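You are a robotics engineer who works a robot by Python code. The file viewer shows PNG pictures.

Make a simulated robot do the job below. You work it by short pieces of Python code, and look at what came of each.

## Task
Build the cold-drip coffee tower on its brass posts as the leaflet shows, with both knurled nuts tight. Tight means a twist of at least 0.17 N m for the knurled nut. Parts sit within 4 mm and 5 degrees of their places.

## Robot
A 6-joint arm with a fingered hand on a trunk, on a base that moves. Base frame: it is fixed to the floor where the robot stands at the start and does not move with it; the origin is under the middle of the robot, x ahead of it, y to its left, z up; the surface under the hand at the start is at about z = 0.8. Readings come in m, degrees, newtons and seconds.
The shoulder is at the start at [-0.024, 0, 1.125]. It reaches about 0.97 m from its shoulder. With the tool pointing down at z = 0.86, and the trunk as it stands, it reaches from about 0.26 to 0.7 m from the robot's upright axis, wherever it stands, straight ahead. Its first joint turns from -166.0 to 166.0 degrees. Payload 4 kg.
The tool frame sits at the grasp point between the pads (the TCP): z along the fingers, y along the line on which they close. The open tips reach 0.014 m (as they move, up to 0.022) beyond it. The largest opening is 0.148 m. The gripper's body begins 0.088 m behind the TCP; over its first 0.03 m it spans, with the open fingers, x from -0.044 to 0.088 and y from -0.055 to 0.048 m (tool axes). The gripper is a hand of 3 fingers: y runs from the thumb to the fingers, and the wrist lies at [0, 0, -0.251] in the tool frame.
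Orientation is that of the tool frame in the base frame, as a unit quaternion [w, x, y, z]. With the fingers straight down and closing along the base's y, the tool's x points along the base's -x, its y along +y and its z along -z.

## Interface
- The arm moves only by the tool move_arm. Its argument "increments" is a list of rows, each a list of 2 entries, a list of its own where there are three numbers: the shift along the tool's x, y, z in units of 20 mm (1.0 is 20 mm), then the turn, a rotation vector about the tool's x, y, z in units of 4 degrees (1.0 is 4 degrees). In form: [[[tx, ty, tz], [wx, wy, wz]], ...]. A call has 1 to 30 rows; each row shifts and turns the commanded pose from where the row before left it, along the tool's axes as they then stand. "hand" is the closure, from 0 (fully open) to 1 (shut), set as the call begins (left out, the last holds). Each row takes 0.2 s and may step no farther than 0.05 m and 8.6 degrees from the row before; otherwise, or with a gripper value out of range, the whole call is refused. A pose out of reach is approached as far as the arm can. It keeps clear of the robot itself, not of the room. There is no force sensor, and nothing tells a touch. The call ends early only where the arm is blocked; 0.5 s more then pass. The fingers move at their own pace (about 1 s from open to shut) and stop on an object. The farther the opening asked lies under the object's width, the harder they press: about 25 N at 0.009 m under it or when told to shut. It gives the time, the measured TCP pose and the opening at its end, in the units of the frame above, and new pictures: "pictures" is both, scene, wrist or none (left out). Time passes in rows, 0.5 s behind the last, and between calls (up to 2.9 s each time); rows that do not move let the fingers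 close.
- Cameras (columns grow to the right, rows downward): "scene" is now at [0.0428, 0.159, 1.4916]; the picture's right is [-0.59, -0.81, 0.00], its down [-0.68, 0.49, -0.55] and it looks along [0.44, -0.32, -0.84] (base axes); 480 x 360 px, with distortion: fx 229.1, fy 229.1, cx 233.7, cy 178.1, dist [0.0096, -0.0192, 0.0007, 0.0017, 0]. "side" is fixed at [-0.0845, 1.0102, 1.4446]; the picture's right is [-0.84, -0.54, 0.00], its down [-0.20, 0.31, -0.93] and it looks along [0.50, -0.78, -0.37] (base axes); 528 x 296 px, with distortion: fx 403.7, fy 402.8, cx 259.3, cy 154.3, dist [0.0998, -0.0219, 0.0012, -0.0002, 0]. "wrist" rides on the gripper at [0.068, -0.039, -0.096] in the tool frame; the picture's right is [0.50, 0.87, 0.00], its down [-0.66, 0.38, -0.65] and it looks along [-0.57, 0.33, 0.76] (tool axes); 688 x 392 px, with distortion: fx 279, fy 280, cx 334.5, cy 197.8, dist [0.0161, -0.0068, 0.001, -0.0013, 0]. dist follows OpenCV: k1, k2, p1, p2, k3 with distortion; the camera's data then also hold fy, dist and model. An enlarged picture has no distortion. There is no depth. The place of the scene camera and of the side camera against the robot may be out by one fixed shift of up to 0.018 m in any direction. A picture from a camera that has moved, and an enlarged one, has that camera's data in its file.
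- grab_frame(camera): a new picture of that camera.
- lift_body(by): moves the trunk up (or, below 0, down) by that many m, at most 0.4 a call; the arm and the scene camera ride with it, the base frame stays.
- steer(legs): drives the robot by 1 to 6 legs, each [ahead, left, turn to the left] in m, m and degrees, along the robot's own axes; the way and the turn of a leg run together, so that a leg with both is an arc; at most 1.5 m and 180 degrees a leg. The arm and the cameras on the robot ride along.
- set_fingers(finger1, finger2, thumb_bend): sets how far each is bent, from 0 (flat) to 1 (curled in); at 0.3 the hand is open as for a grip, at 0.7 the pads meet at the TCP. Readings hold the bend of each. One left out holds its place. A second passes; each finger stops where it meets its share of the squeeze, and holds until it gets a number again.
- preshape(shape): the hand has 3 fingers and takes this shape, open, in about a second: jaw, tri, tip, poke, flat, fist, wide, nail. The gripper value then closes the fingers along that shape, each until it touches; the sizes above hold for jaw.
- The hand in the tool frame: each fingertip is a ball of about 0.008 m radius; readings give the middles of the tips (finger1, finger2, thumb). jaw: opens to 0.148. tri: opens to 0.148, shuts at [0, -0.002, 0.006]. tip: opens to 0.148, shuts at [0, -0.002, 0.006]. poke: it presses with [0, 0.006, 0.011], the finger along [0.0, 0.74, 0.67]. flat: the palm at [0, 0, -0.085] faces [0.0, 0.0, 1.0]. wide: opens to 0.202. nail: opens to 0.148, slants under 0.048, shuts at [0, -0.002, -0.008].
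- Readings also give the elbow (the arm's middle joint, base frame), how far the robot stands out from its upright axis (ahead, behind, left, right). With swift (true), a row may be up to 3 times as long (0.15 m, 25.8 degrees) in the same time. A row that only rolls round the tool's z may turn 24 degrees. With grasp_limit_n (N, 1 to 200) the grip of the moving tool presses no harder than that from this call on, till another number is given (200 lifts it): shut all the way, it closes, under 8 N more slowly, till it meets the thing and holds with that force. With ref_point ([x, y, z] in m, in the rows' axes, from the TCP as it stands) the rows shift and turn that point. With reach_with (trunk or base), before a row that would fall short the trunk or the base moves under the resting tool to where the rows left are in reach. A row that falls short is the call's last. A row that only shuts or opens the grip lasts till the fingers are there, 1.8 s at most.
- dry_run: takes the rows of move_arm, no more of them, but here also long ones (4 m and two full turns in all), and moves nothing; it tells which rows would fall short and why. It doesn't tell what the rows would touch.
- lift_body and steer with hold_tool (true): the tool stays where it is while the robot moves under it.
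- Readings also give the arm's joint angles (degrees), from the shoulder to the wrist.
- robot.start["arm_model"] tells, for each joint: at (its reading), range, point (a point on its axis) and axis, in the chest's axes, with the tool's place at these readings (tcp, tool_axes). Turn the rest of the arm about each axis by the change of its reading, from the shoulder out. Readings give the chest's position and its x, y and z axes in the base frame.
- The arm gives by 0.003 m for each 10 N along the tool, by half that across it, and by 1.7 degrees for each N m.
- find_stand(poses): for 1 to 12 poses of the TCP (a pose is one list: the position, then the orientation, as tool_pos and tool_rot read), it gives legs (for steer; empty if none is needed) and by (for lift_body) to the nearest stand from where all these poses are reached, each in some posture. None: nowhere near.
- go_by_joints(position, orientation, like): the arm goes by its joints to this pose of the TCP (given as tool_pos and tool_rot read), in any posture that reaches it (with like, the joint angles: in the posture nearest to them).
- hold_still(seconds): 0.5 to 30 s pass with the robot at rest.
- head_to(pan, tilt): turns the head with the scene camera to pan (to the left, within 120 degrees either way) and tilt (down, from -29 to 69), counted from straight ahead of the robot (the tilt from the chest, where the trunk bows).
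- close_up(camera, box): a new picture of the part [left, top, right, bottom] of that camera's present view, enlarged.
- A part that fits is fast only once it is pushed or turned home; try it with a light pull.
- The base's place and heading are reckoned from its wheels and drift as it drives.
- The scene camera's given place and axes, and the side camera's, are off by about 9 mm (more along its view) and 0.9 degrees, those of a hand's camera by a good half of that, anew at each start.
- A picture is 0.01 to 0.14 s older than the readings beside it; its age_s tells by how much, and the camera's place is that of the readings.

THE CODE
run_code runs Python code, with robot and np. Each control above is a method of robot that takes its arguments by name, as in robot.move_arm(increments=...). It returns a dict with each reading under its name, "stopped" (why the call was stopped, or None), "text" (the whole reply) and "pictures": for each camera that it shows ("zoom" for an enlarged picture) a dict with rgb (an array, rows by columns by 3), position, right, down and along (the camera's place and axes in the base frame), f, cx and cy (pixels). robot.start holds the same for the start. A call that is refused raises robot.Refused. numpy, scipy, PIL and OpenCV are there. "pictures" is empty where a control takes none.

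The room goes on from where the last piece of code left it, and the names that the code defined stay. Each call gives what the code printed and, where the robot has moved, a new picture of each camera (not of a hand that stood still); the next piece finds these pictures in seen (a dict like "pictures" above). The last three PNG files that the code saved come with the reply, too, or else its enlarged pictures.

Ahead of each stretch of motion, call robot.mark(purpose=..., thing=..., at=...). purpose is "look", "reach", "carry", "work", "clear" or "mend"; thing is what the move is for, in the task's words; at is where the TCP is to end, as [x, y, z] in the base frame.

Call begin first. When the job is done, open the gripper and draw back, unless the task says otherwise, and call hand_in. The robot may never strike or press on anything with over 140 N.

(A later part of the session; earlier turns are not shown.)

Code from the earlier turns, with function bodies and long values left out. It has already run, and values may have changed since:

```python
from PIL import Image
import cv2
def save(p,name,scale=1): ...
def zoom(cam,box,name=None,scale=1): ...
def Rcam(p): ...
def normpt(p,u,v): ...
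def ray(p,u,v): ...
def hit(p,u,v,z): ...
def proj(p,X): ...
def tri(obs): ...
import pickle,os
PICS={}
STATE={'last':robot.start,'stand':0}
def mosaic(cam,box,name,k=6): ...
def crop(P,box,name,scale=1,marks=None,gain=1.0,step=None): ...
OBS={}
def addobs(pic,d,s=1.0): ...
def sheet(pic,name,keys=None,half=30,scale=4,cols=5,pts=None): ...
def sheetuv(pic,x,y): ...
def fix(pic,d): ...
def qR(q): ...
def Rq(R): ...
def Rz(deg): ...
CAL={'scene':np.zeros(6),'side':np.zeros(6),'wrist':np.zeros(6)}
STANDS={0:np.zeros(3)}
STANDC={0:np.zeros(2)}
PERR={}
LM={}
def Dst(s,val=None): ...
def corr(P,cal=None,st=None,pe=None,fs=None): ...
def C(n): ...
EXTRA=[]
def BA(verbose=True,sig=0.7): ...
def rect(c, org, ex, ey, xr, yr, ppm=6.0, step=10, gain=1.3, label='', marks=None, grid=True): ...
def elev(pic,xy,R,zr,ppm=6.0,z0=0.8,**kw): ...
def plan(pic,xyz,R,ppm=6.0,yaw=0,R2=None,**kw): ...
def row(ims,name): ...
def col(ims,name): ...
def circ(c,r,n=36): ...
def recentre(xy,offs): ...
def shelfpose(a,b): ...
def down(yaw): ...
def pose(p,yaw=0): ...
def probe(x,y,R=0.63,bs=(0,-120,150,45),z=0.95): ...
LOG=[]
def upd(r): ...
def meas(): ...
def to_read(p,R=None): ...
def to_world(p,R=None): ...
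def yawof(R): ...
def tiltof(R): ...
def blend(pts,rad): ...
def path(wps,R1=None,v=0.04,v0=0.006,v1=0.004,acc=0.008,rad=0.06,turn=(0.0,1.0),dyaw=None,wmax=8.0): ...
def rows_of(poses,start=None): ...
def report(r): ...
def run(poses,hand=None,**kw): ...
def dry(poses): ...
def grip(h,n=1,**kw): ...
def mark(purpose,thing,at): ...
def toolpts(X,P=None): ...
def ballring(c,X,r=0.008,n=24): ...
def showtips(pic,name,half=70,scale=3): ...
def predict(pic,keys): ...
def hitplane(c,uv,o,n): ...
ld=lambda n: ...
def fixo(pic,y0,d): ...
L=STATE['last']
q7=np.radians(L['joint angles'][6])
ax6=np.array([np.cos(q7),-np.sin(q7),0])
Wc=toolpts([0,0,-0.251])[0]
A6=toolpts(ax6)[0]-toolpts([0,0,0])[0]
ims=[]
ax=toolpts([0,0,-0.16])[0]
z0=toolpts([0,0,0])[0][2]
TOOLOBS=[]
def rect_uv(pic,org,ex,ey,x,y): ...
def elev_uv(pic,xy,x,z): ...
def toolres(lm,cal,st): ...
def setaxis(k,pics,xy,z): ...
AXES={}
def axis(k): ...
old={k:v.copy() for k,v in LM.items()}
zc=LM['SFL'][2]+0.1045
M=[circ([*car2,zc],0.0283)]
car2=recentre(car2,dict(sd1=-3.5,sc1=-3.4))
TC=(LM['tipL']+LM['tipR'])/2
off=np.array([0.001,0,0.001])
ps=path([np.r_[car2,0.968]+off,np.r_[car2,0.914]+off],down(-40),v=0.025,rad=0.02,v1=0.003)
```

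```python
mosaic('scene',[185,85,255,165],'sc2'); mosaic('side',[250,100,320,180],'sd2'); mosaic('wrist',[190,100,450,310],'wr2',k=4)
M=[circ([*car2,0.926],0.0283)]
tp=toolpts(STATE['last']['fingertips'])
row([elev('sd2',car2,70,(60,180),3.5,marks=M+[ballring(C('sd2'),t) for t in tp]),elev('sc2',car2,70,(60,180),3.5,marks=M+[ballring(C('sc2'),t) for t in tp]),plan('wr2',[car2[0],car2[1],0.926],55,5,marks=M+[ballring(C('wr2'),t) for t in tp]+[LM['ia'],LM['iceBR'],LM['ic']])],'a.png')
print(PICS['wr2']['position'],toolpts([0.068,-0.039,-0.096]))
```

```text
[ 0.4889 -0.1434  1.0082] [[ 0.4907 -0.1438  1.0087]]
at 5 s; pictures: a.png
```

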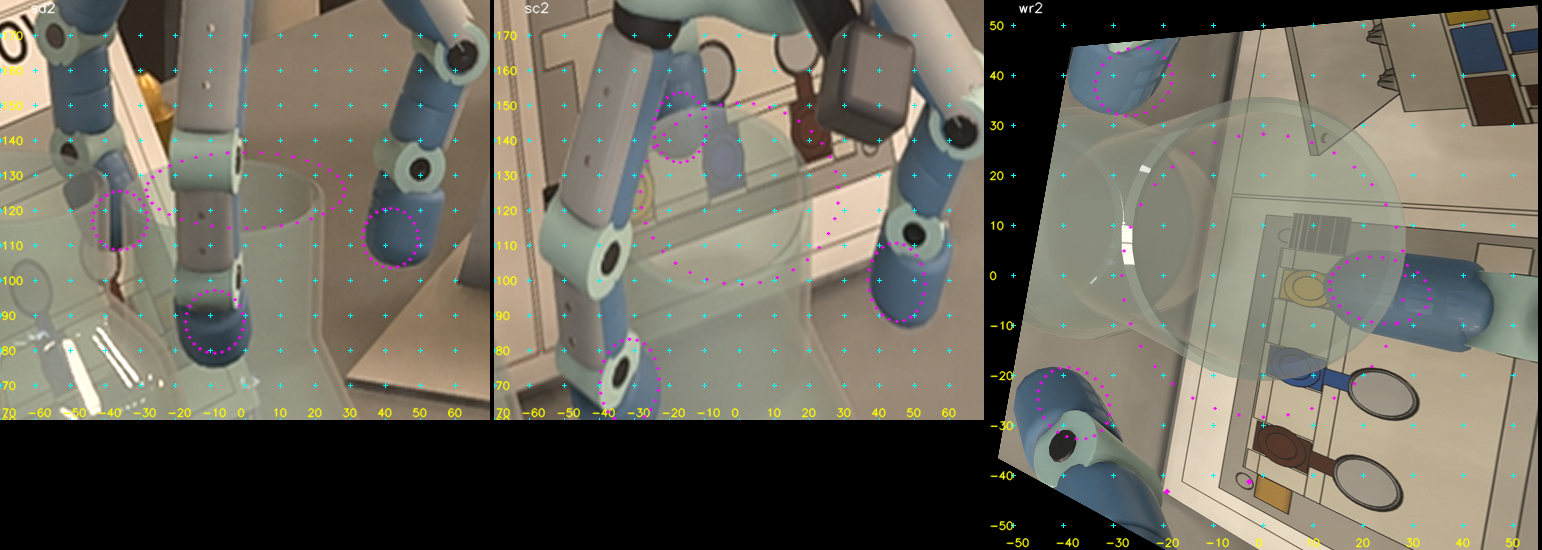

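```python
for n in ['wr0','wr1','wr2']:
    P=PICS[n]; R=qR(P['tool_rot']); print(n,P['tool_pos'],P['tool_rot'],R.T@(P['position']-P['tool_pos']),(R.T@Rcam(P)).T.ravel())
for n in ['sc0','sc1','sc2']: print(n,PICS[n]['position'],PICS[n]['along'])
for l in LOG: print(l['robot x, y, heading'],l['chest position'],l['chest axes'][0])
print(STATE['last']['text'])
r=robot.grab_frame(camera='wrist'); print(r['text'],r.keys()); print(r['pictures']['wrist']['position'])
```

```text
wr0 [0.3315 0.0995 1.1941] [0. 0. 1. 0.] [ 0.0685 -0.0384 -0.0945] [ 0.4995  0.8662 -0.0012 -0.6556  0.3772 -0.6542 -0.5662  0.3276  0.7563]
wr1 [ 0.5424 -0.2118  0.9736] [-0.001  0.341  0.94   0.   ] [ 0.0666 -0.0391 -0.0956] [ 0.4998  0.8661 -0.0028 -0.6558  0.3764 -0.6543 -0.5658  0.3288  0.7562]
wr2 [ 0.5677 -0.1574  0.9125] [-0.001  0.341  0.94   0.   ] [ 0.0696 -0.0398 -0.0955] [ 0.5007  0.8656 -0.0008 -0.6543  0.3778 -0.6551 -0.5667  0.3285  0.7556]
sc0 [0.0428 0.159  1.4916] [ 0.443  -0.321  -0.8371]
sc1 [0.0428 0.159  1.4916] [ 0.443  -0.321  -0.8371]
sc2 [0.043  0.159  1.4916] [ 0.4429 -0.321  -0.8372]
[0.0001, -0.0008, 0.1] [-0.0532, 0.0002, 1.1299] [0.9912, 0.0, -0.1323]
[0.0001, -0.0008, 0.1] [-0.0531, 0.0002, 1.1299] [0.9912, 0.0, -0.1323]
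time_s: 5.4
tool_pos: [0.5677, -0.1574, 0.9125]
tool_rot: [-0.001, 0.341, 0.94, 0.0]
gripper_width: 0.0762
shape: jaw
bend: [0.49, 0.49, 0.5]
fingertips: [[0.0393, 0.0232, 0.0056], [-0.0396, 0.0232, 0.0063], [-0.0002, -0.0458, 0.0067]]
joint angles: [15.1, 42.5, 0.0, 76.4, 2.6, 53.7, -66.6]
elbow: [0.2786, -0.0753, 1.3388]
joints allow a turn about the tool's z of: [240.0, -100.0]
trunk travel left (down, up): [-0.275, 0.042]
robot x, y, heading: [0.0001, -0.0008, 0.1]
stands out: [0.644, 0.278, 0.353, 0.26]
chest position: [-0.0531, 0.0002, 1.1299]
chest axes: [[0.9912, 0.0, -0.1323], [0.0, 1.0, 0.0], [0.1323, 0.0, 0.9912]]
head pan, tilt: [-35.9, 56.8]
taken dict_keys(['stopped', 'text', 'taken', 'pictures'])
[ 0.4889 -0.1434  1.0082]
at 5 s; pictures: none, as the robot has not moved
```

```python
p,R=STATE['cmd']
r=run([(p+[0,0.0035,0],R),(p+[0,0.0068,0],R)],pictures='wrist')
save(r['pictures']['wrist'],'a.png')
r=grip(1.0,grasp_limit_n=15)
```

```text
t 6.3 stopped None | world [ 0.5665 -0.1504  0.9134] yaw -39.88 tilt [-0.11  0.04] | meas-cmd mm [-1.7  1.  -1.6] deg [0.04 0.11 0.12]
   width 0.0762 tips [[0.0393, 0.0232, 0.0056], [-0.0396, 0.0232, 0.0063], [-0.0002, -0.0458, 0.0067]] q [14.5, 42.1, 0.0, 77.1, 2.4, 53.5, -65.9] trunk [-0.275, 0.042]
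t 7.9 stopped None | world [ 0.5658 -0.1487  0.9126] yaw -39.88 tilt [-0.11  0.04] | meas-cmd mm [-2.4  2.7 -2.4] deg [0.04 0.11 0.12]
   width 0.0498 tips [[0.027, 0.0164, 0.0055], [-0.0292, 0.0169, 0.0054], [0.0005, -0.032, 0.0058]] q [14.5, 42.2, 0.0, 77.1, 2.5, 53.4, -65.9] trunk [-0.275, 0.042]
at 8 s; pictures: scene, wrist, side, a.png
```

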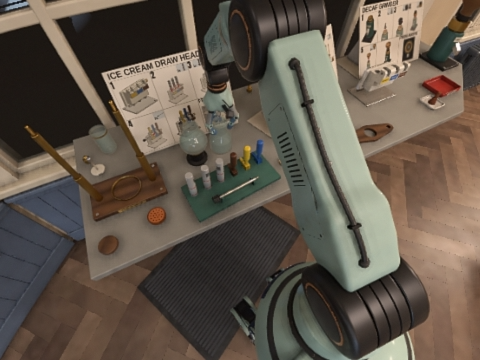

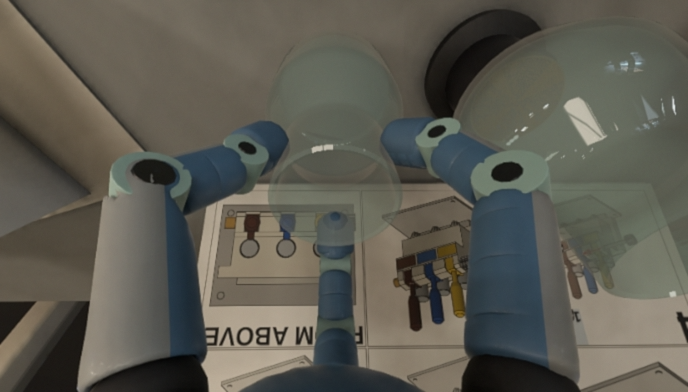

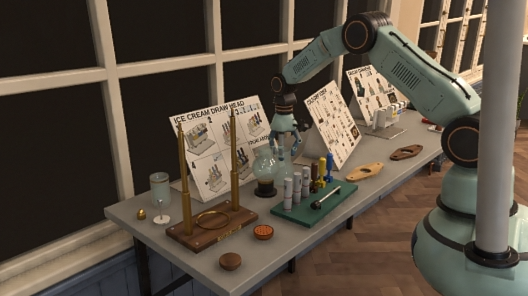

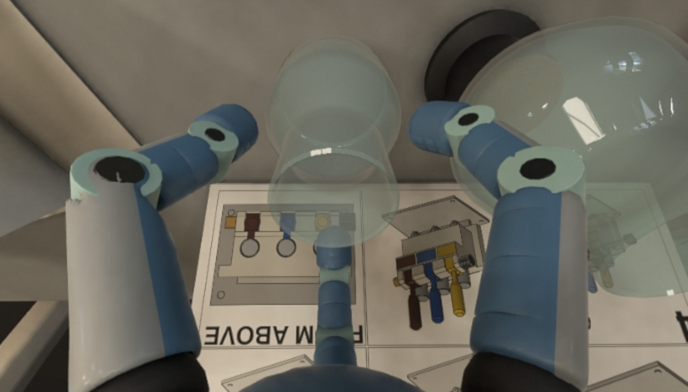

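```python
p=STATE['cmd'][0].copy(); off=np.array([0.0015,-0.0008,0.0018])
mark('carry','carafe',[*TC[:2],0.933])
ps=path([[p[0],p[1],1.085],[0.475,-0.04,1.085],[0.455,0.14,1.04],[0.485,0.243,0.985],np.r_[TC[:2],0.975]+off,np.r_[TC[:2],0.948]+off],down(-40),v=0.036,v0=0.005,acc=0.006,rad=[0.05,0.08,0.06,0.05,0.02],v1=0.003)
print(len(ps),min(np.linalg.norm(q[:2]-LM['tipR'][:2]) for q,_ in ps),min(np.linalg.norm(q[:2]-LM['tipL'][:2]) for q,_ in ps))
r=run(ps)
```

```text
25 0.089306506599169 0.09035966879104118
t 13.2 stopped None | world [0.5851 0.2245 0.9492] yaw -39.88 tilt [-0.15 -0.07] | meas-cmd mm [-2.9 -0.3 -0.6] deg [-0.07  0.15  0.12]
   width 0.0498 tips [[0.0282, 0.0174, 0.0063], [-0.0296, 0.0172, 0.0061], [0.0001, -0.0307, 0.0057]] q [-20.7, 46.3, 0.0, 62.6, -2.9, 64.0, -28.3] trunk [-0.275, 0.042]
at 13 s; pictures: scene, wrist, side
```

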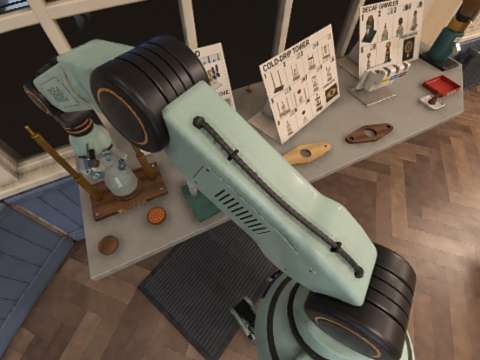

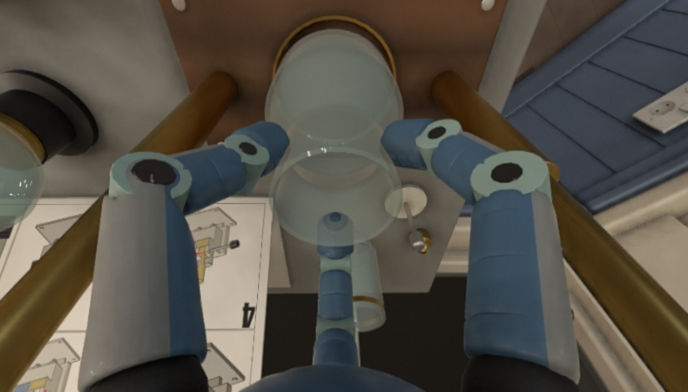

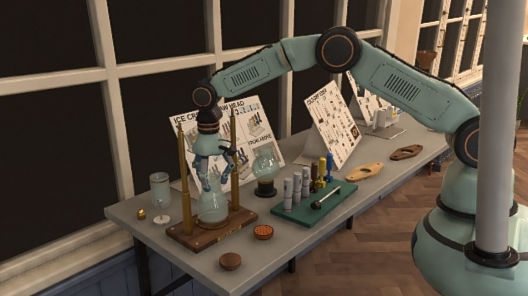

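```python
mosaic('scene',[85,145,165,215],'sc3'); mosaic('side',[170,160,258,245],'sd3'); mosaic('wrist',[160,0,510,130],'wr3'); 
M=[circ([*TC[:2],0.836],0.0433),circ([*TC[:2],0.825],0.049)]
row([elev('sd3',TC,60,(-10,150),5,marks=M),elev('sc3',TC,60,(-40,130),5,marks=M)],'a.png')
plan('wr3',[*TC[:2],0.825],60,7,marks=M[1:]); row([plan('wr3',[*TC[:2],0.836],60,7,marks=M)],'b.png')
```

```text
at 13 s; pictures: a.png, b.png
```

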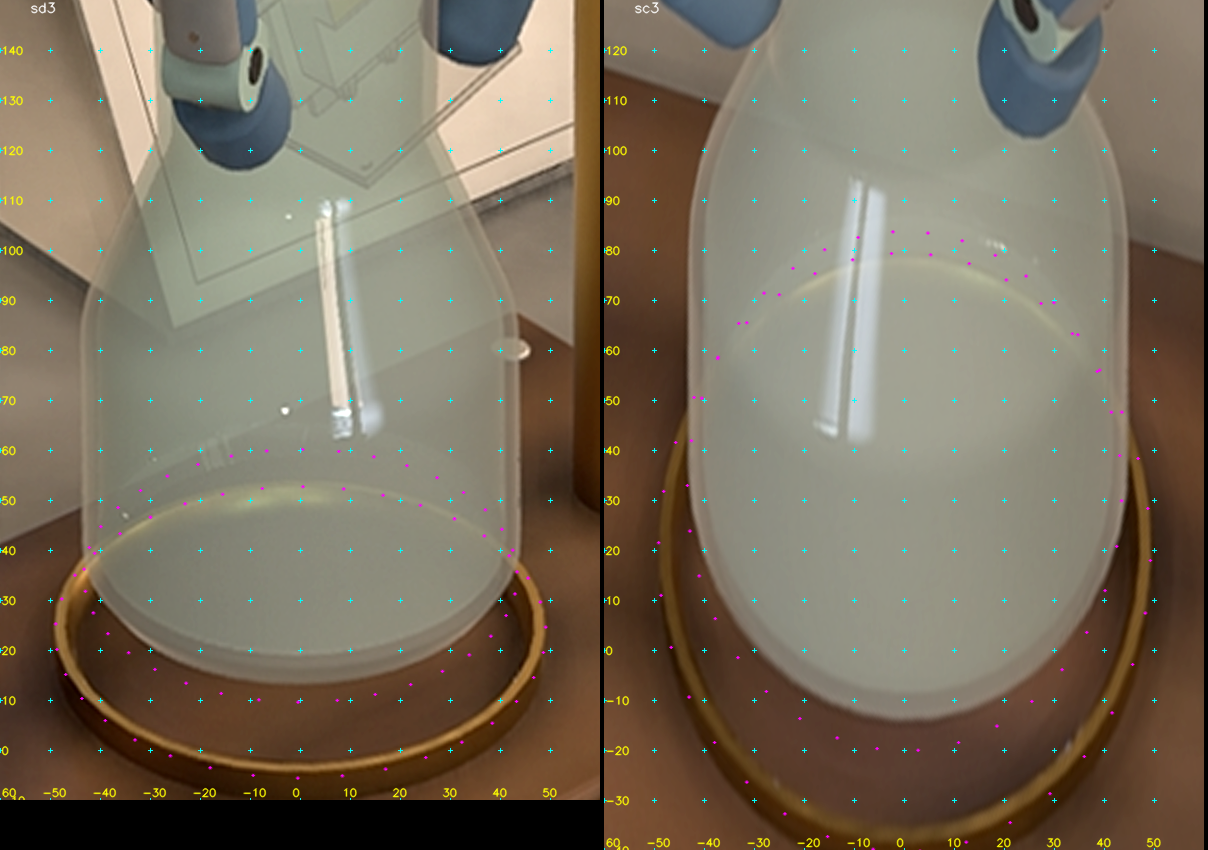

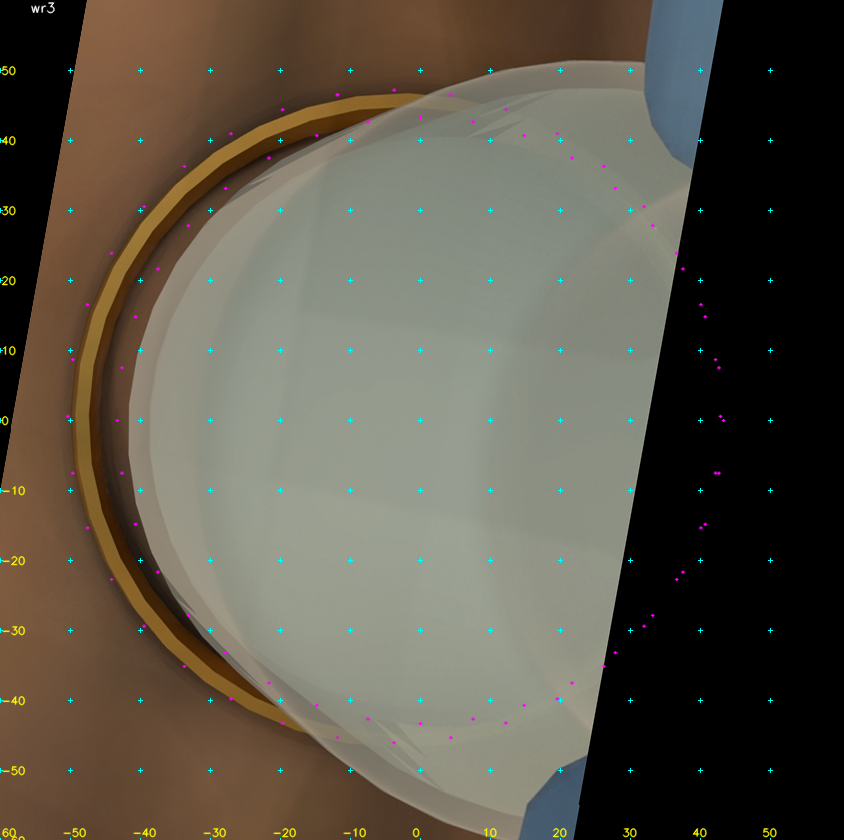

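```python
p,R=STATE['cmd']; print(p)
ps=path([[p[0],p[1]+0.0005,0.9342]],None,v=0.006,v0=0.004,v1=0.002)
r=run(ps)
mosaic('side',[170,160,258,245],'sd4')
row([elev('sd4',TC,60,(-10,160),5,marks=[circ([*TC[:2],0.946],0.0283)])],'a.png')
```

```text
[0.588  0.2248 0.9498]
t 14.2 stopped None | world [0.5875 0.2263 0.935 ] yaw -39.88 tilt [-0.11  0.04] | meas-cmd mm [-0.5  1.   0.8] deg [0.04 0.11 0.12]
   width 0.0498 tips [[0.0282, 0.0174, 0.0063], [-0.0296, 0.0172, 0.0061], [0.0001, -0.0307, 0.0057]] q [-20.7, 47.7, 0.0, 62.5, -2.9, 62.6, -28.2] trunk [-0.275, 0.042]
at 14 s; pictures: scene, wrist, side, a.png
```

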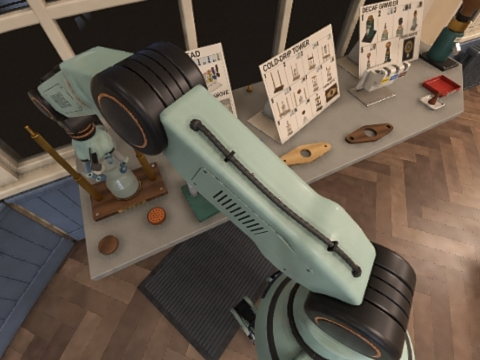

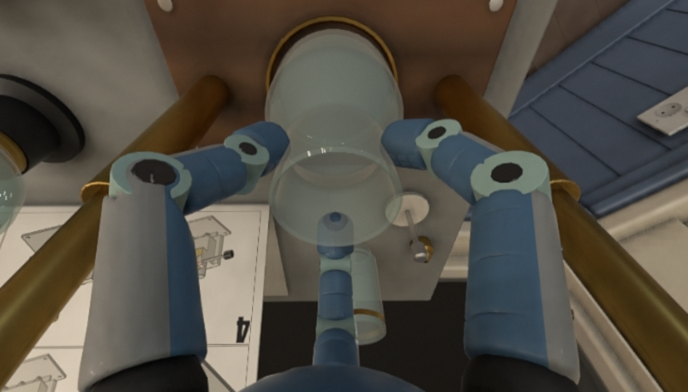

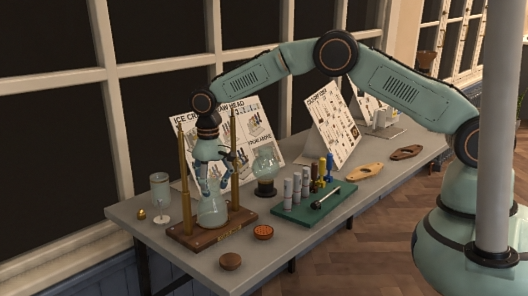

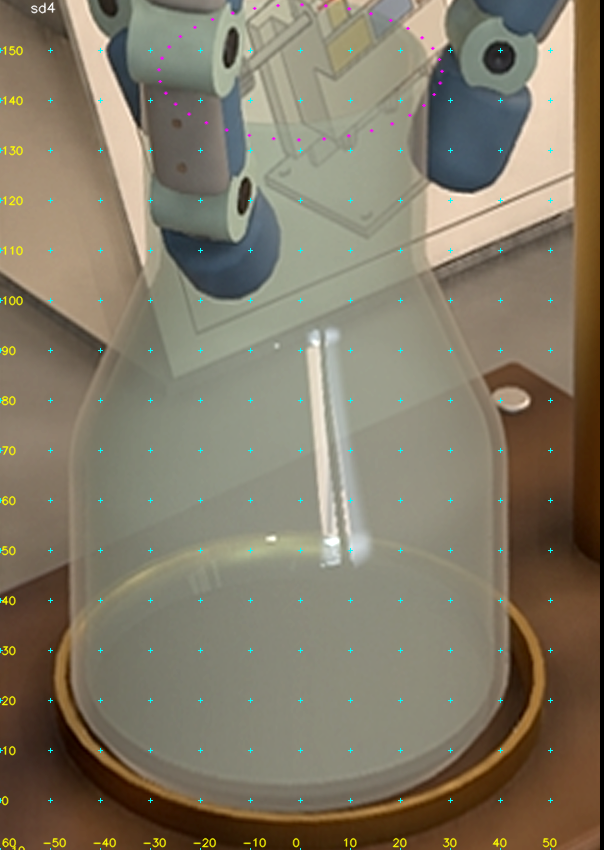

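```python
mosaic('scene',[85,145,165,215],'sc4'); mosaic('wrist',[150,0,510,130],'wr4'); 
for n in ['wr3','wr4']: print(n,PICS[n]['position'],PICS[n]['tool_pos'])
M=[circ([*TC[:2],0.946],0.0283),circ([*TC[:2],0.826],0.049)]
row([elev('sc4',TC,60,(-50,130),5,marks=M),plan('wr4',[*TC[:2],0.826],60,6,marks=M[1:])],'a.png')
predict('wr3',['SFL','SFR']); predict('wr4',['SFL','SFR'])
sheet('wr3','s1.png',half=60,scale=2,cols=2); sheet('wr4','s2.png',half=60,scale=2,cols=2)
def stack(n,name):
    Image.fromarray(np.vstack([ld('s%d.png'%i) for i in range(1,n+1)])).save(name)
    for i in range(1,n+1): os.remove('s%d.png'%i)
stack(2,'b.png')
```

```text
wr3 [0.5102 0.238  1.0454] [0.5851 0.2245 0.9492]
wr4 [0.511  0.2387 1.0307] [0.5875 0.2263 0.935 ]
at 14 s; pictures: a.png, b.png
```

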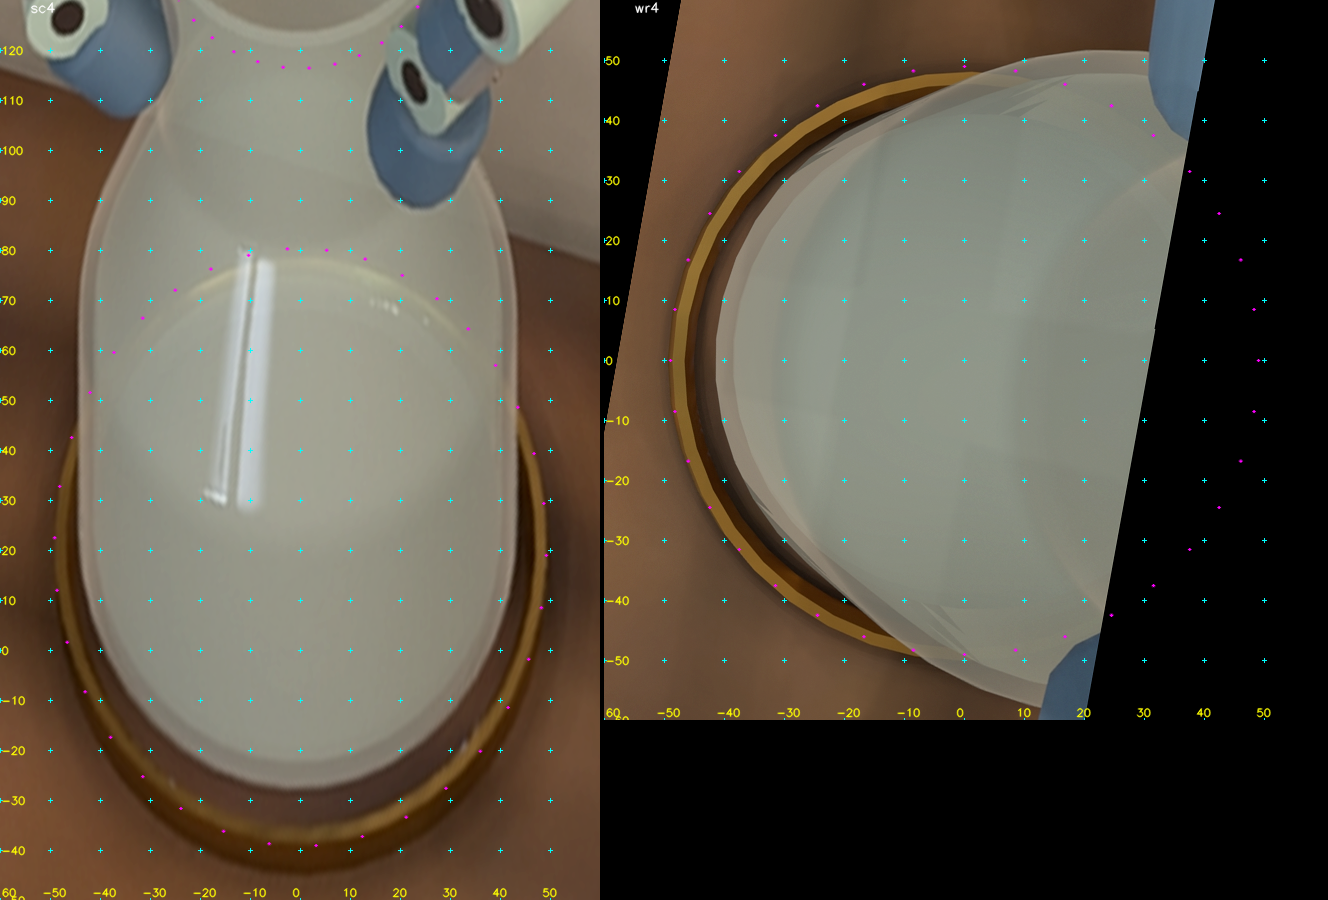

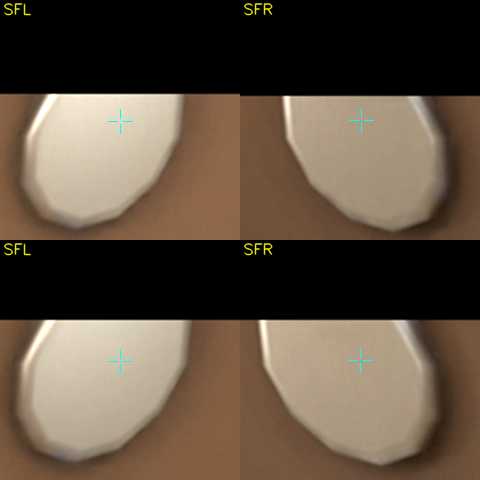

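```python
p,R=STATE['cmd']
r=run([(p+[-0.0015,-0.0003,-0.0008],R),(p+[-0.0025,-0.0005,-0.0026],R)])
mosaic('side',[170,160,258,245],'sd5')
mark('clear','carafe',[0.30,-0.2,1.05])
r=grip(0.5)
mosaic('side',[170,160,258,245],'sd6'); mosaic('scene',[85,145,165,215],'sc6')
M=[circ([*TC[:2],0.946],0.0283)]
row([elev('sd5',TC,55,(-10,165),4,marks=M),elev('sd6',TC,55,(-10,165),4,marks=M),elev('sc6',TC,55,(-40,175),4,marks=M)],'a.png')
```

```text
t 15.0 stopped None | world [0.5845 0.2243 0.9332] yaw -39.88 tilt [0.04 0.11] | meas-cmd mm [-1.  -0.5  1.6] deg [ 0.11 -0.04  0.12]
   width 0.0499 tips [[0.0274, 0.016, 0.0051], [-0.029, 0.0177, 0.0062], [0.0001, -0.0307, 0.0057]] q [-20.7, 47.3, 0.0, 63.6, -2.9, 61.8, -28.2] trunk [-0.275, 0.042]
t 16.1 stopped None | world [0.5849 0.2253 0.93  ] yaw -39.88 tilt [-0.11  0.04] | meas-cmd mm [-0.6  0.5 -1.6] deg [0.04 0.11 0.12]
   width 0.0742 tips [[0.0388, 0.0234, 0.0058], [-0.0402, 0.0228, 0.0055], [0.0003, -0.0452, 0.0053]] q [-20.7, 47.5, 0.0, 63.6, -2.9, 61.8, -28.2] trunk [-0.275, 0.042]
at 16 s; pictures: scene, wrist, side, a.png
```

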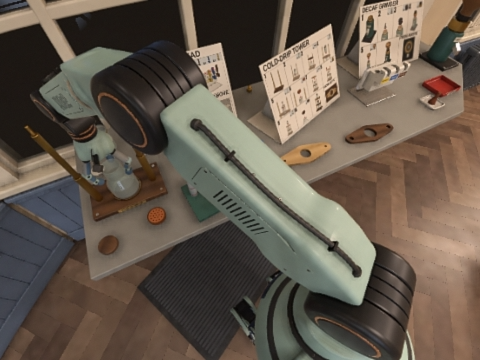

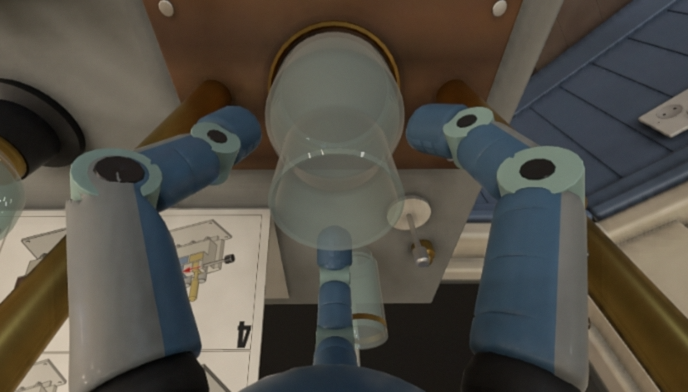

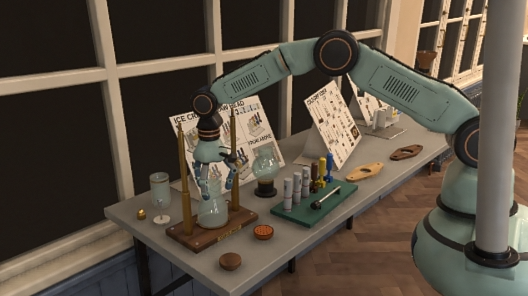

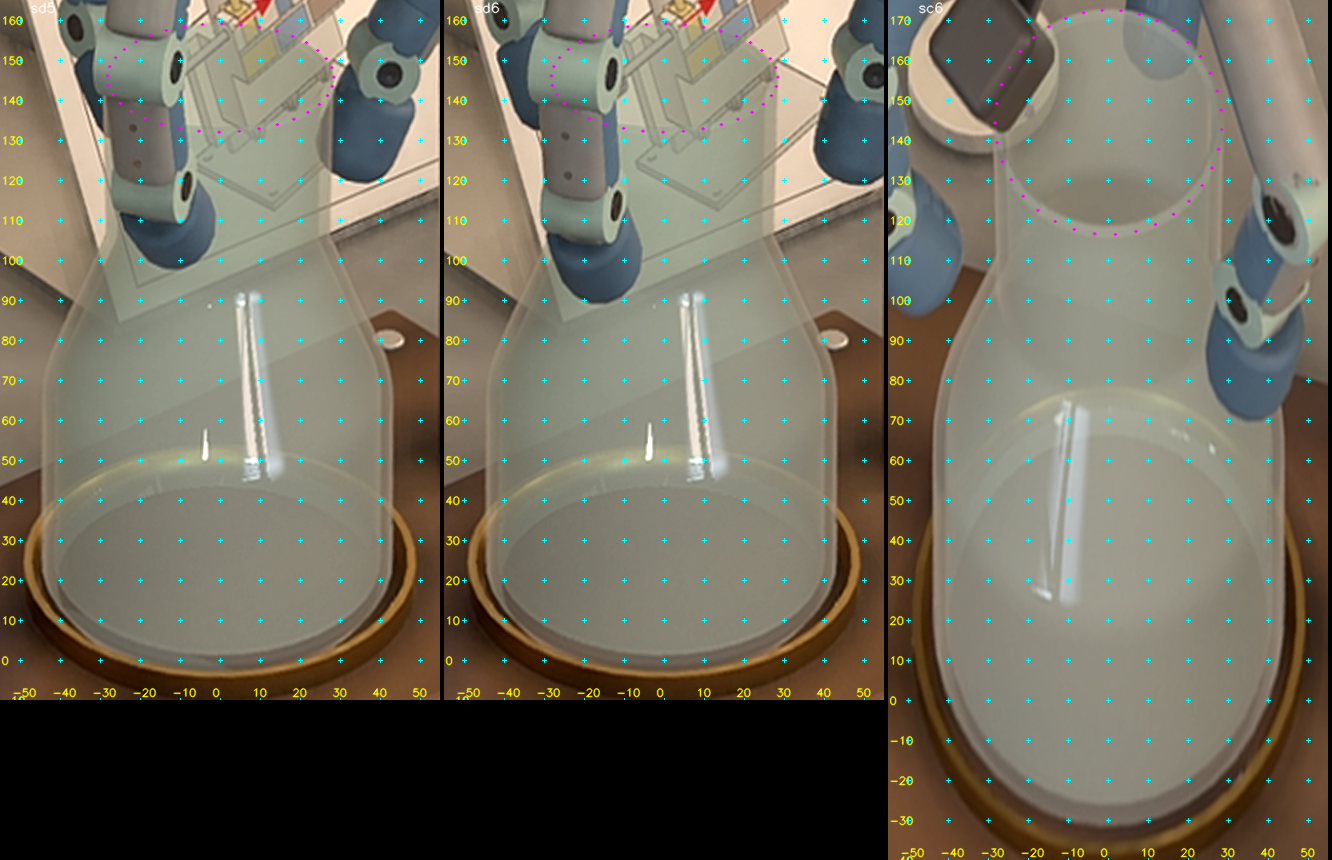

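```python
mosaic('wrist',[150,0,520,280],'wr6'); 
predict('wr6',['SFL','SFR','knob','nut1']); sheet('wr6','a.png',half=80,scale=2,cols=4)
for k in [('wr3','SFL'),('wr3','SFR'),('wr4','SFL'),('wr4','SFR')]: OBS.pop(k)
p,R=STATE['cmd']
ps=path([[p[0],p[1],1.0],[0.44,0.245,1.04],[0.36,0.05,1.05],[0.30,-0.2,1.05]],down(-85),v=0.045,rad=[0.03,0.07,0.08],turn=(0.35,1.0),v1=0.01)
print(min(np.linalg.norm(q[:2]-LM['tipR'][:2]) for q,_ in ps),[q[2].round(3) for q,_ in ps if 0.003<np.linalg.norm(q[:2]-p[:2])<0.03])
dry(ps)
r=run(ps)
```

```text
0.088840185611008 [np.float64(1.006)]
19 rows: every row is in reach
t 20.3 stopped None | world [ 0.2986 -0.1995  1.0473] yaw -85.22 tilt [-0.18  0.32] | meas-cmd mm [-1.4  0.5 -2.7] deg [ 0.32  0.18 -0.22]
   width 0.0741 tips [[0.0388, 0.0234, 0.0058], [-0.039, 0.0228, 0.0062], [0.0003, -0.0452, 0.0053]] q [33.9, 1.8, 0.0, 121.6, 5.7, 50.6, -42.2] trunk [-0.275, 0.042]
at 20 s; pictures: scene, wrist, side, a.png
```

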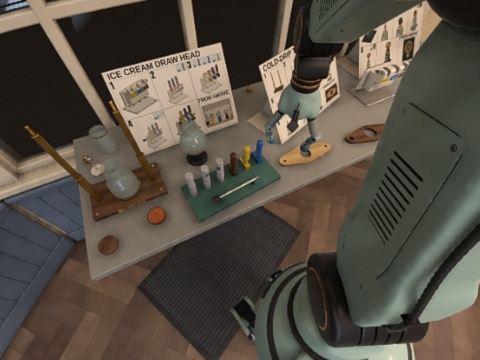

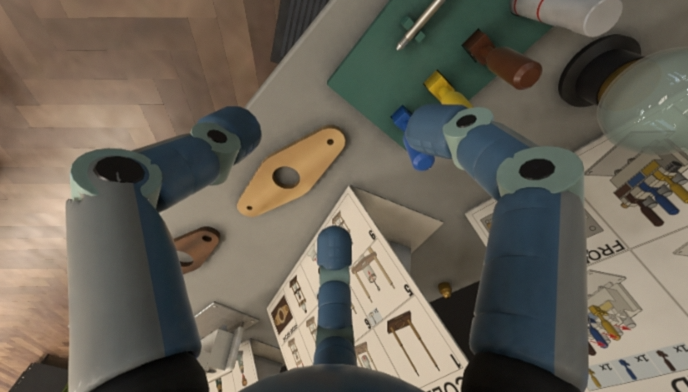

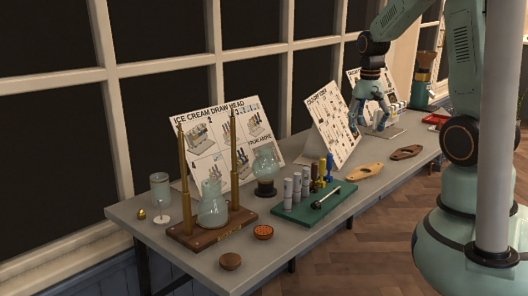

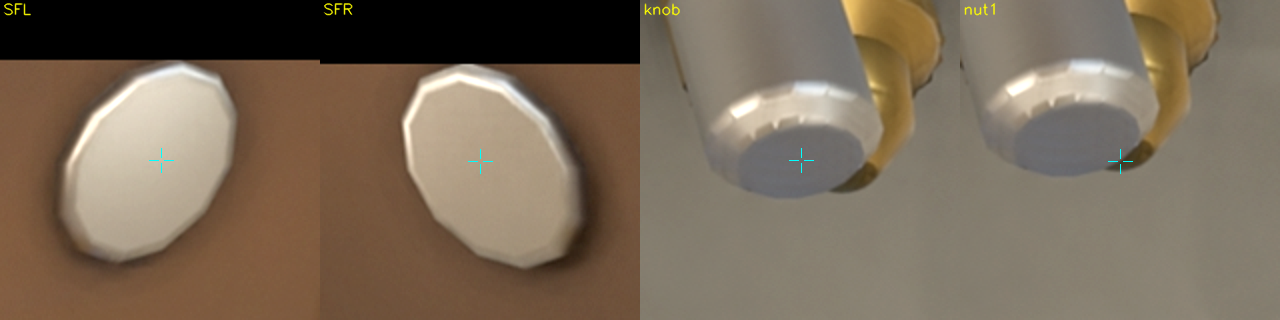

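```python
fix('wr6',dict(SFL=(151,166),SFR=(490,170),knob=(800,162))); OBS.pop(('wr6','nut1'))
mosaic('wrist',[180,0,640,310],'wr7',k=4)
predict('wr7',['l1','l2','d1','hb','p3','cdfoot','nut2','iceBR']); sheet('wr7','a.png',half=50,scale=3,cols=4)
```

```text
at 20 s; pictures: a.png
```

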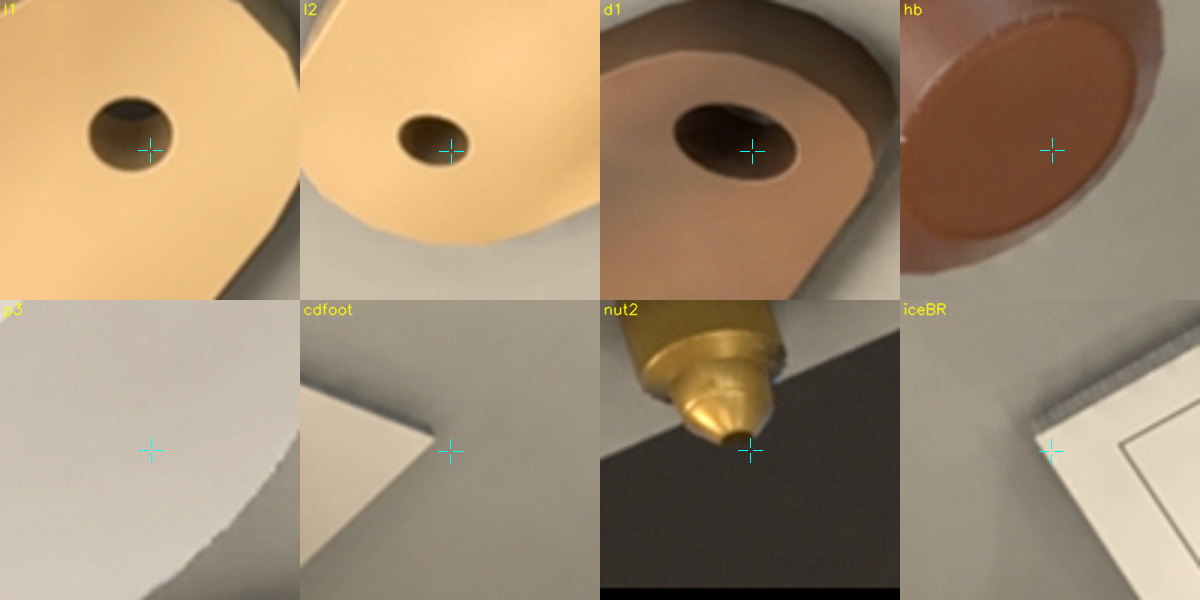

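```python
fix('wr7',dict(l1=(131,134),l2=(434,141),d1=(736,143),hb=(1019,130),cdfoot=(435,439),nut2=(737,437),iceBR=(1035,438))); OBS.pop(('wr7','p3'))
old={k:v.copy() for k,v in LM.items()}
s=BA(); print(toolres(LM,CAL,STANDS)*0.6)
for k in ['tipL','tipR','SFL','d1','d2','l1','l2','nut1','nut2','knob','orange']: print(k,LM[k],((LM[k]-old[k])*1e3).round(1))
print(np.linalg.norm(LM['tipL']-LM['tipR']))
for k,v in PERR.items(): print(k,np.r_[np.degrees(v[:3]),v[3:]*1e3].round(2))
cD,yD=shelfpose('d1','d2'); TC=(LM['tipL']+LM['tipR'])/2
print(cD,yD)
print(robot.find_stand(poses=[pose([*cD[:2],0.815],yD-180),pose([*TC[:2],1.18],-100),pose([*TC[:2],0.96],-100)])['text'])
```

```text
sc0 23 rms 0.24 {}
sc1 12 rms 0.19 {}
sd0 24 rms 0.22 {}
wr0 17 rms 0.23 {}
wr1 6 rms 0.10 {}
wr6 3 rms 0.16 {}
wr7 7 rms 0.11 {}
scene [ 0.29 -0.41  0.32] [-3.3  4.4  2.4] -0.0
side [-0.07 -0.24  0.33] [  2.4   5.3 -10.7] -0.0002
wrist [0.02 0.07 0.32] [ 0.8  3.  -6. ] -0.0006
[ 0.1823  0.1578 -0.0427]
tipL [0.6021 0.3154 1.146 ] [-0.2  1.4  0.1]
tipR [0.5704 0.1382 1.146 ] [-0.3  1.1  0.1]
SFL [0.5506 0.34   0.821 ] [-0.3  1.5 -0.4]
d1 [ 0.2856 -0.5809  0.8113] [-1.   0.6 -0.4]
d2 [ 0.2378 -0.7544  0.8113] [-1.1  0.7 -0.4]
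l1 [ 0.3591 -0.2922  0.8117] [-0.9  1.  -0.3]
l2 [ 0.318  -0.4676  0.8117] [-0.9  0.8 -0.4]
nut1 [0.8045 0.3018 0.8315] [ 0.1  1.5 -0.4]
nut2 [ 0.7775 -0.4534  0.8292] [ 0.4 -0.  -1.2]
knob [0.7381 0.2853 0.8739] [-0.   1.4 -0.2]
orange [0.436  0.1892 0.819 ] [-0.5  1.4 -0.4]
0.17999050627720356
sc0 [ 0.01 -0.01 -0.    0.03 -0.    0.01]
wr0 [-0.01 -0.05 -0.01  0.23 -0.01  0.1 ]
sc1 [-0.01 -0.01  0.01 -0.01  0.04 -0.02]
wr1 [ 0.01  0.03 -0.   -0.17 -0.16 -0.28]
wr6 [ 0.    0.06 -0.01 -0.21  0.12  0.06]
wr7 [-0.01 -0.08  0.01  0.29  0.01  0.26]
[ 0.2617 -0.6677  0.8113] 74.60281249896886
legs: [[0.075, -0.075, 0.0]]
by: 0.0
at 20 s; pictures: scene, wrist, side
```

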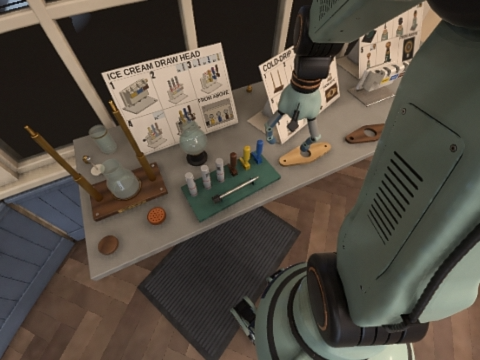

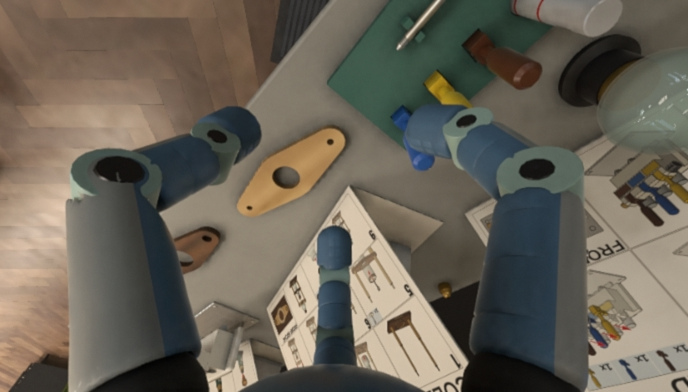

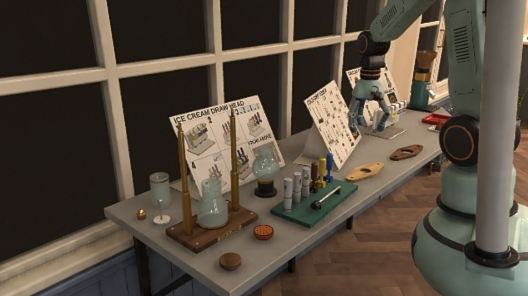

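```python
def leg_to(x,y,h):
    x0,y0,h0=STATE['last']['robot x, y, heading']; Rs,ts=Dst(STATE['stand'])
    w=Rs@np.array([x0,y0,0])+ts; hw=h0+np.degrees(STANDS[STATE['stand']][2]); th=h-hw
    d=Rz(-(hw+th/2))@np.array([x-w[0],y-w[1],0]); k=np.sinc(np.radians(th)/2/np.pi)
    return [float(d[0]/k),float(d[1]/k),float(th)]
def newstand(r):
    old=STATE['stand']; s=max(STANDS)+1; x,y,h=r['robot x, y, heading']; Rs,ts=Dst(old)
    STANDC[s]=np.array([x,y]); STANDS[s]=np.r_[(Rs@np.array([x,y,0])+ts)[:2]-[x,y],STANDS[old][2]]; STATE['stand']=s
MOUNT=np.array([0.0680,-0.0392,-0.0955])
RM=np.array([[0.5,0.866025,0],[-0.6552,0.3783,-0.6540],[-0.5664,0.3270,0.7565]]).T
def campose(p=None):
    p=robot.grab_frame(camera='wrist')['pictures']['wrist'] if p is None else p
    R=Rcam(p)@RM.T; U,_,Vt=np.linalg.svd(R); R=U@Vt
    return np.array(p['position'])-R@MOUNT,R
def drive(legs,**kw):
    r=upd(robot.steer(legs=legs,**kw)); newstand(r); STATE['cmd']=campose()
    print(r['stopped'],r['time_s'],r['robot x, y, heading'],r['chest position'],r['chest axes'],r['tool_pos'],STATE['cmd'][0],r['stands out'])
    if r['stopped']: print(r['text'])
    return r
for n in ['wr0','wr1','wr2','wr3','wr4','wr6','wr7']:
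    p,R=campose(PICS[n]); print(n,p,((p-PICS[n]['tool_pos'])*1e3).round(1),tiltof(R).round(2),yawof(R).round(2))
mark('reach','dark shelf',[*cD[:2],0.815])
lg=leg_to(0.08,-0.05,20); print(lg)
r=drive([lg])
```

```text
wr0 [0.331  0.1004 1.1931] [-0.5  0.9 -1. ] [-0.02  0.07] -0.03
wr1 [ 0.5436 -0.2124  0.9738] [ 1.2 -0.6  0.2] [-0.05  0.19] -39.89
wr2 [ 0.5662 -0.1567  0.9127] [-1.5  0.7  0.2] [-0.02  0.07] -39.83
wr3 [0.5873 0.2246 0.9497] [2.2 0.1 0.5] [-0.11  0.1 ] -39.89
wr4 [0.5882 0.2255 0.9351] [ 0.7 -0.8  0.1] [-0.05  0.21] -39.87
wr6 [0.586  0.2255 0.9304] [1.1 0.2 0.4] [0.01 0.09] -39.87
wr7 [ 0.2986 -0.2002  1.0473] [ 0.  -0.7  0. ] [-0.12  0.35] -85.14
[0.07044176075538769, -0.06270290774361974, 19.9]
None 22.1 [0.0818, -0.053, 20.1] [0.0324, -0.0691, 1.1299] [[0.9316, 0.3385, -0.1325], [-0.3415, 0.9399, 0.0002], [0.1246, 0.045, 0.9912]] [0.4324, -0.1374, 1.0476] [ 0.4325 -0.1379  1.049 ] [0.36, 0.278, 0.352, 0.268]
at 22 s; pictures: scene, wrist, side
```

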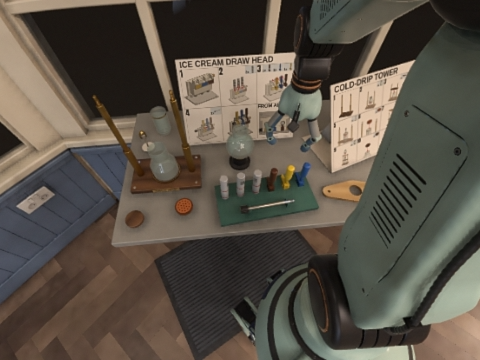

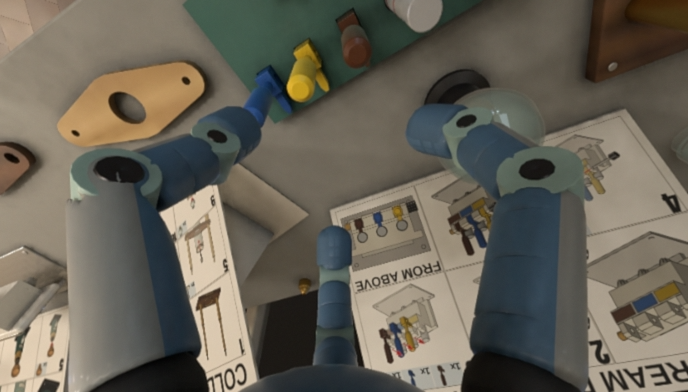

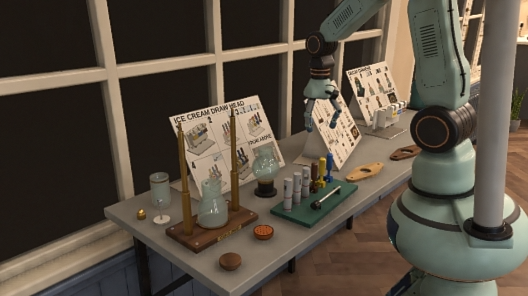

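```python
from scipy.ndimage import map_coordinates,gaussian_filter
from scipy.optimize import minimize
RAD={'SFL':4.4,'SFR':4.4,'SBL':4.4,'SBR':4.4,'l1':4.75,'l2':4.75,'d1':8.8,'d2':8.8,'orange':25.2,'p1':13.4,'p2':13.4,'p3':13.4,'hb':7.5,'hy':7.5,'hu':7.5}
def findcircle(pic,X,r,search=5.0,arc=None,rtol=0.06,c=None):
    c=C(pic) if c is None else c; ppm=8.; R=r*1.15+search+1.5
    xs=np.arange(-R,R,1/ppm); Xg,Yg=np.meshgrid(xs,xs)
    uv=proj(c,np.array(X)+1e-3*np.c_[Xg.ravel(),Yg.ravel(),0*Xg.ravel()]).astype(np.float32).reshape(Xg.shape+(2,))
    a=cv2.remap(c['rgb'],uv[...,0],uv[...,1],cv2.INTER_CUBIC).astype(np.float32)
    a=np.sqrt(np.maximum(a,0)); t=np.radians(np.linspace(*(arc or (0,355)),72)); cs,sn=np.cos(t),np.sin(t)
    def mk(sig):
        g=cv2.GaussianBlur(a,(0,0),sig*ppm); return cv2.Sobel(g,cv2.CV_32F,1,0),cv2.Sobel(g,cv2.CV_32F,0,1)
    def score(G,x,y,rr):
        x=np.atleast_1d(x).astype(float);y=np.atleast_1d(y).astype(float)
        u=((x[:,None]+rr*cs+R)*ppm).astype(np.float32); v=((y[:,None]+rr*sn+R)*ppm).astype(np.float32)
        gx=cv2.remap(G[0],u,v,cv2.INTER_LINEAR); gy=cv2.remap(G[1],u,v,cv2.INTER_LINEAR)
        gr=gx*cs[None,:,None]+gy*sn[None,:,None]; m=np.linalg.norm(gr,axis=2)
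        return np.sqrt(m+1e-6).mean(1)
    G=mk(0.3); g=np.arange(-search,search+0.01,0.2); gx,gy=np.meshgrid(g,g); sc_=score(G,gx.ravel(),gy.ravel(),r); i=sc_.argmax()
    G=mk(0.2); o=minimize(lambda q:-score(G,q[0],q[1],q[2])[0]+0.02*((q[2]-r)/(rtol*r))**2,[gx.ravel()[i],gy.ravel()[i],r],method='Nelder-Mead',options=dict(initial_simplex=np.array([gx.ravel()[i],gy.ravel()[i],r])+np.vstack([np.zeros(3),0.2*np.eye(3)]),xatol=0.005,fatol=1e-5))
    return np.array(X)+1e-3*np.r_[o.x[:2],0],o.x[2],-o.fun
def auto(pic,keys,name=None,search=5.0):
    c=C(pic); h,w=c['rgb'].shape[:2]; ims=[]
    for k in keys:
        uv=proj(c,LM[k])[0]
        if not(10<uv[0]<w-10 and 10<uv[1]<h-10): continue
        X,r,sc_=findcircle(pic,LM[k],RAD[k],search); OBS[(pic,k)]=proj(c,X)[0]
        print(pic,k,((X-LM[k])*1e3)[:2].round(2),round(r,2),round(sc_,2))
        R=RAD[k]*1.2+3; ims.append(rect(c,X,[1,0,0],[0,1,0],(-R,R),(-R,R),80/R,step=100,label=k,marks=[circ(X,r*1e-3,12)],grid=False)[:158,:158])
    return row(ims,name) if ims else np.zeros((4,4,3),np.uint8)
mosaic('scene',[90,90,340,235],'sc8'); mosaic('wrist',[0,0,688,150],'wr8',k=4)
col([auto('sc8',['SFL','SFR','SBR','orange','p1','p2','p3','l1'],search=8),auto('wr8',['SBR','l1','l2','d1','hb','hy','p3'],search=8)],'a.png');
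```

```text
sc8 SFL [ 0.8  -4.11] 4.35 2.4
sc8 SFR [-0.6  -3.92] 4.4 2.37
sc8 SBR [-0.89 -4.45] 4.5 2.61
sc8 orange [ 0.01 -3.35] 25.1 2.36
sc8 p1 [-1.33 -3.13] 11.88 1.6
sc8 p2 [-1.41 -3.03] 11.97 1.76
sc8 p3 [-1.66 -3.16] 11.85 1.63
sc8 l1 [-2.75 -3.06] 4.63 3.19
wr8 SBR [ 1.55 -4.48] 4.43 3.19
wr8 l1 [-1.01 -3.57] 4.75 3.69
wr8 l2 [-2.28 -3.84] 4.73 3.55
wr8 hb [ 0.68 -3.56] 7.07 1.34
wr8 hy [-1. -5.] 8.37 1.67
wr8 p3 [ 0.84 -3.36] 11.98 1.95
at 22 s; pictures: a.png
```

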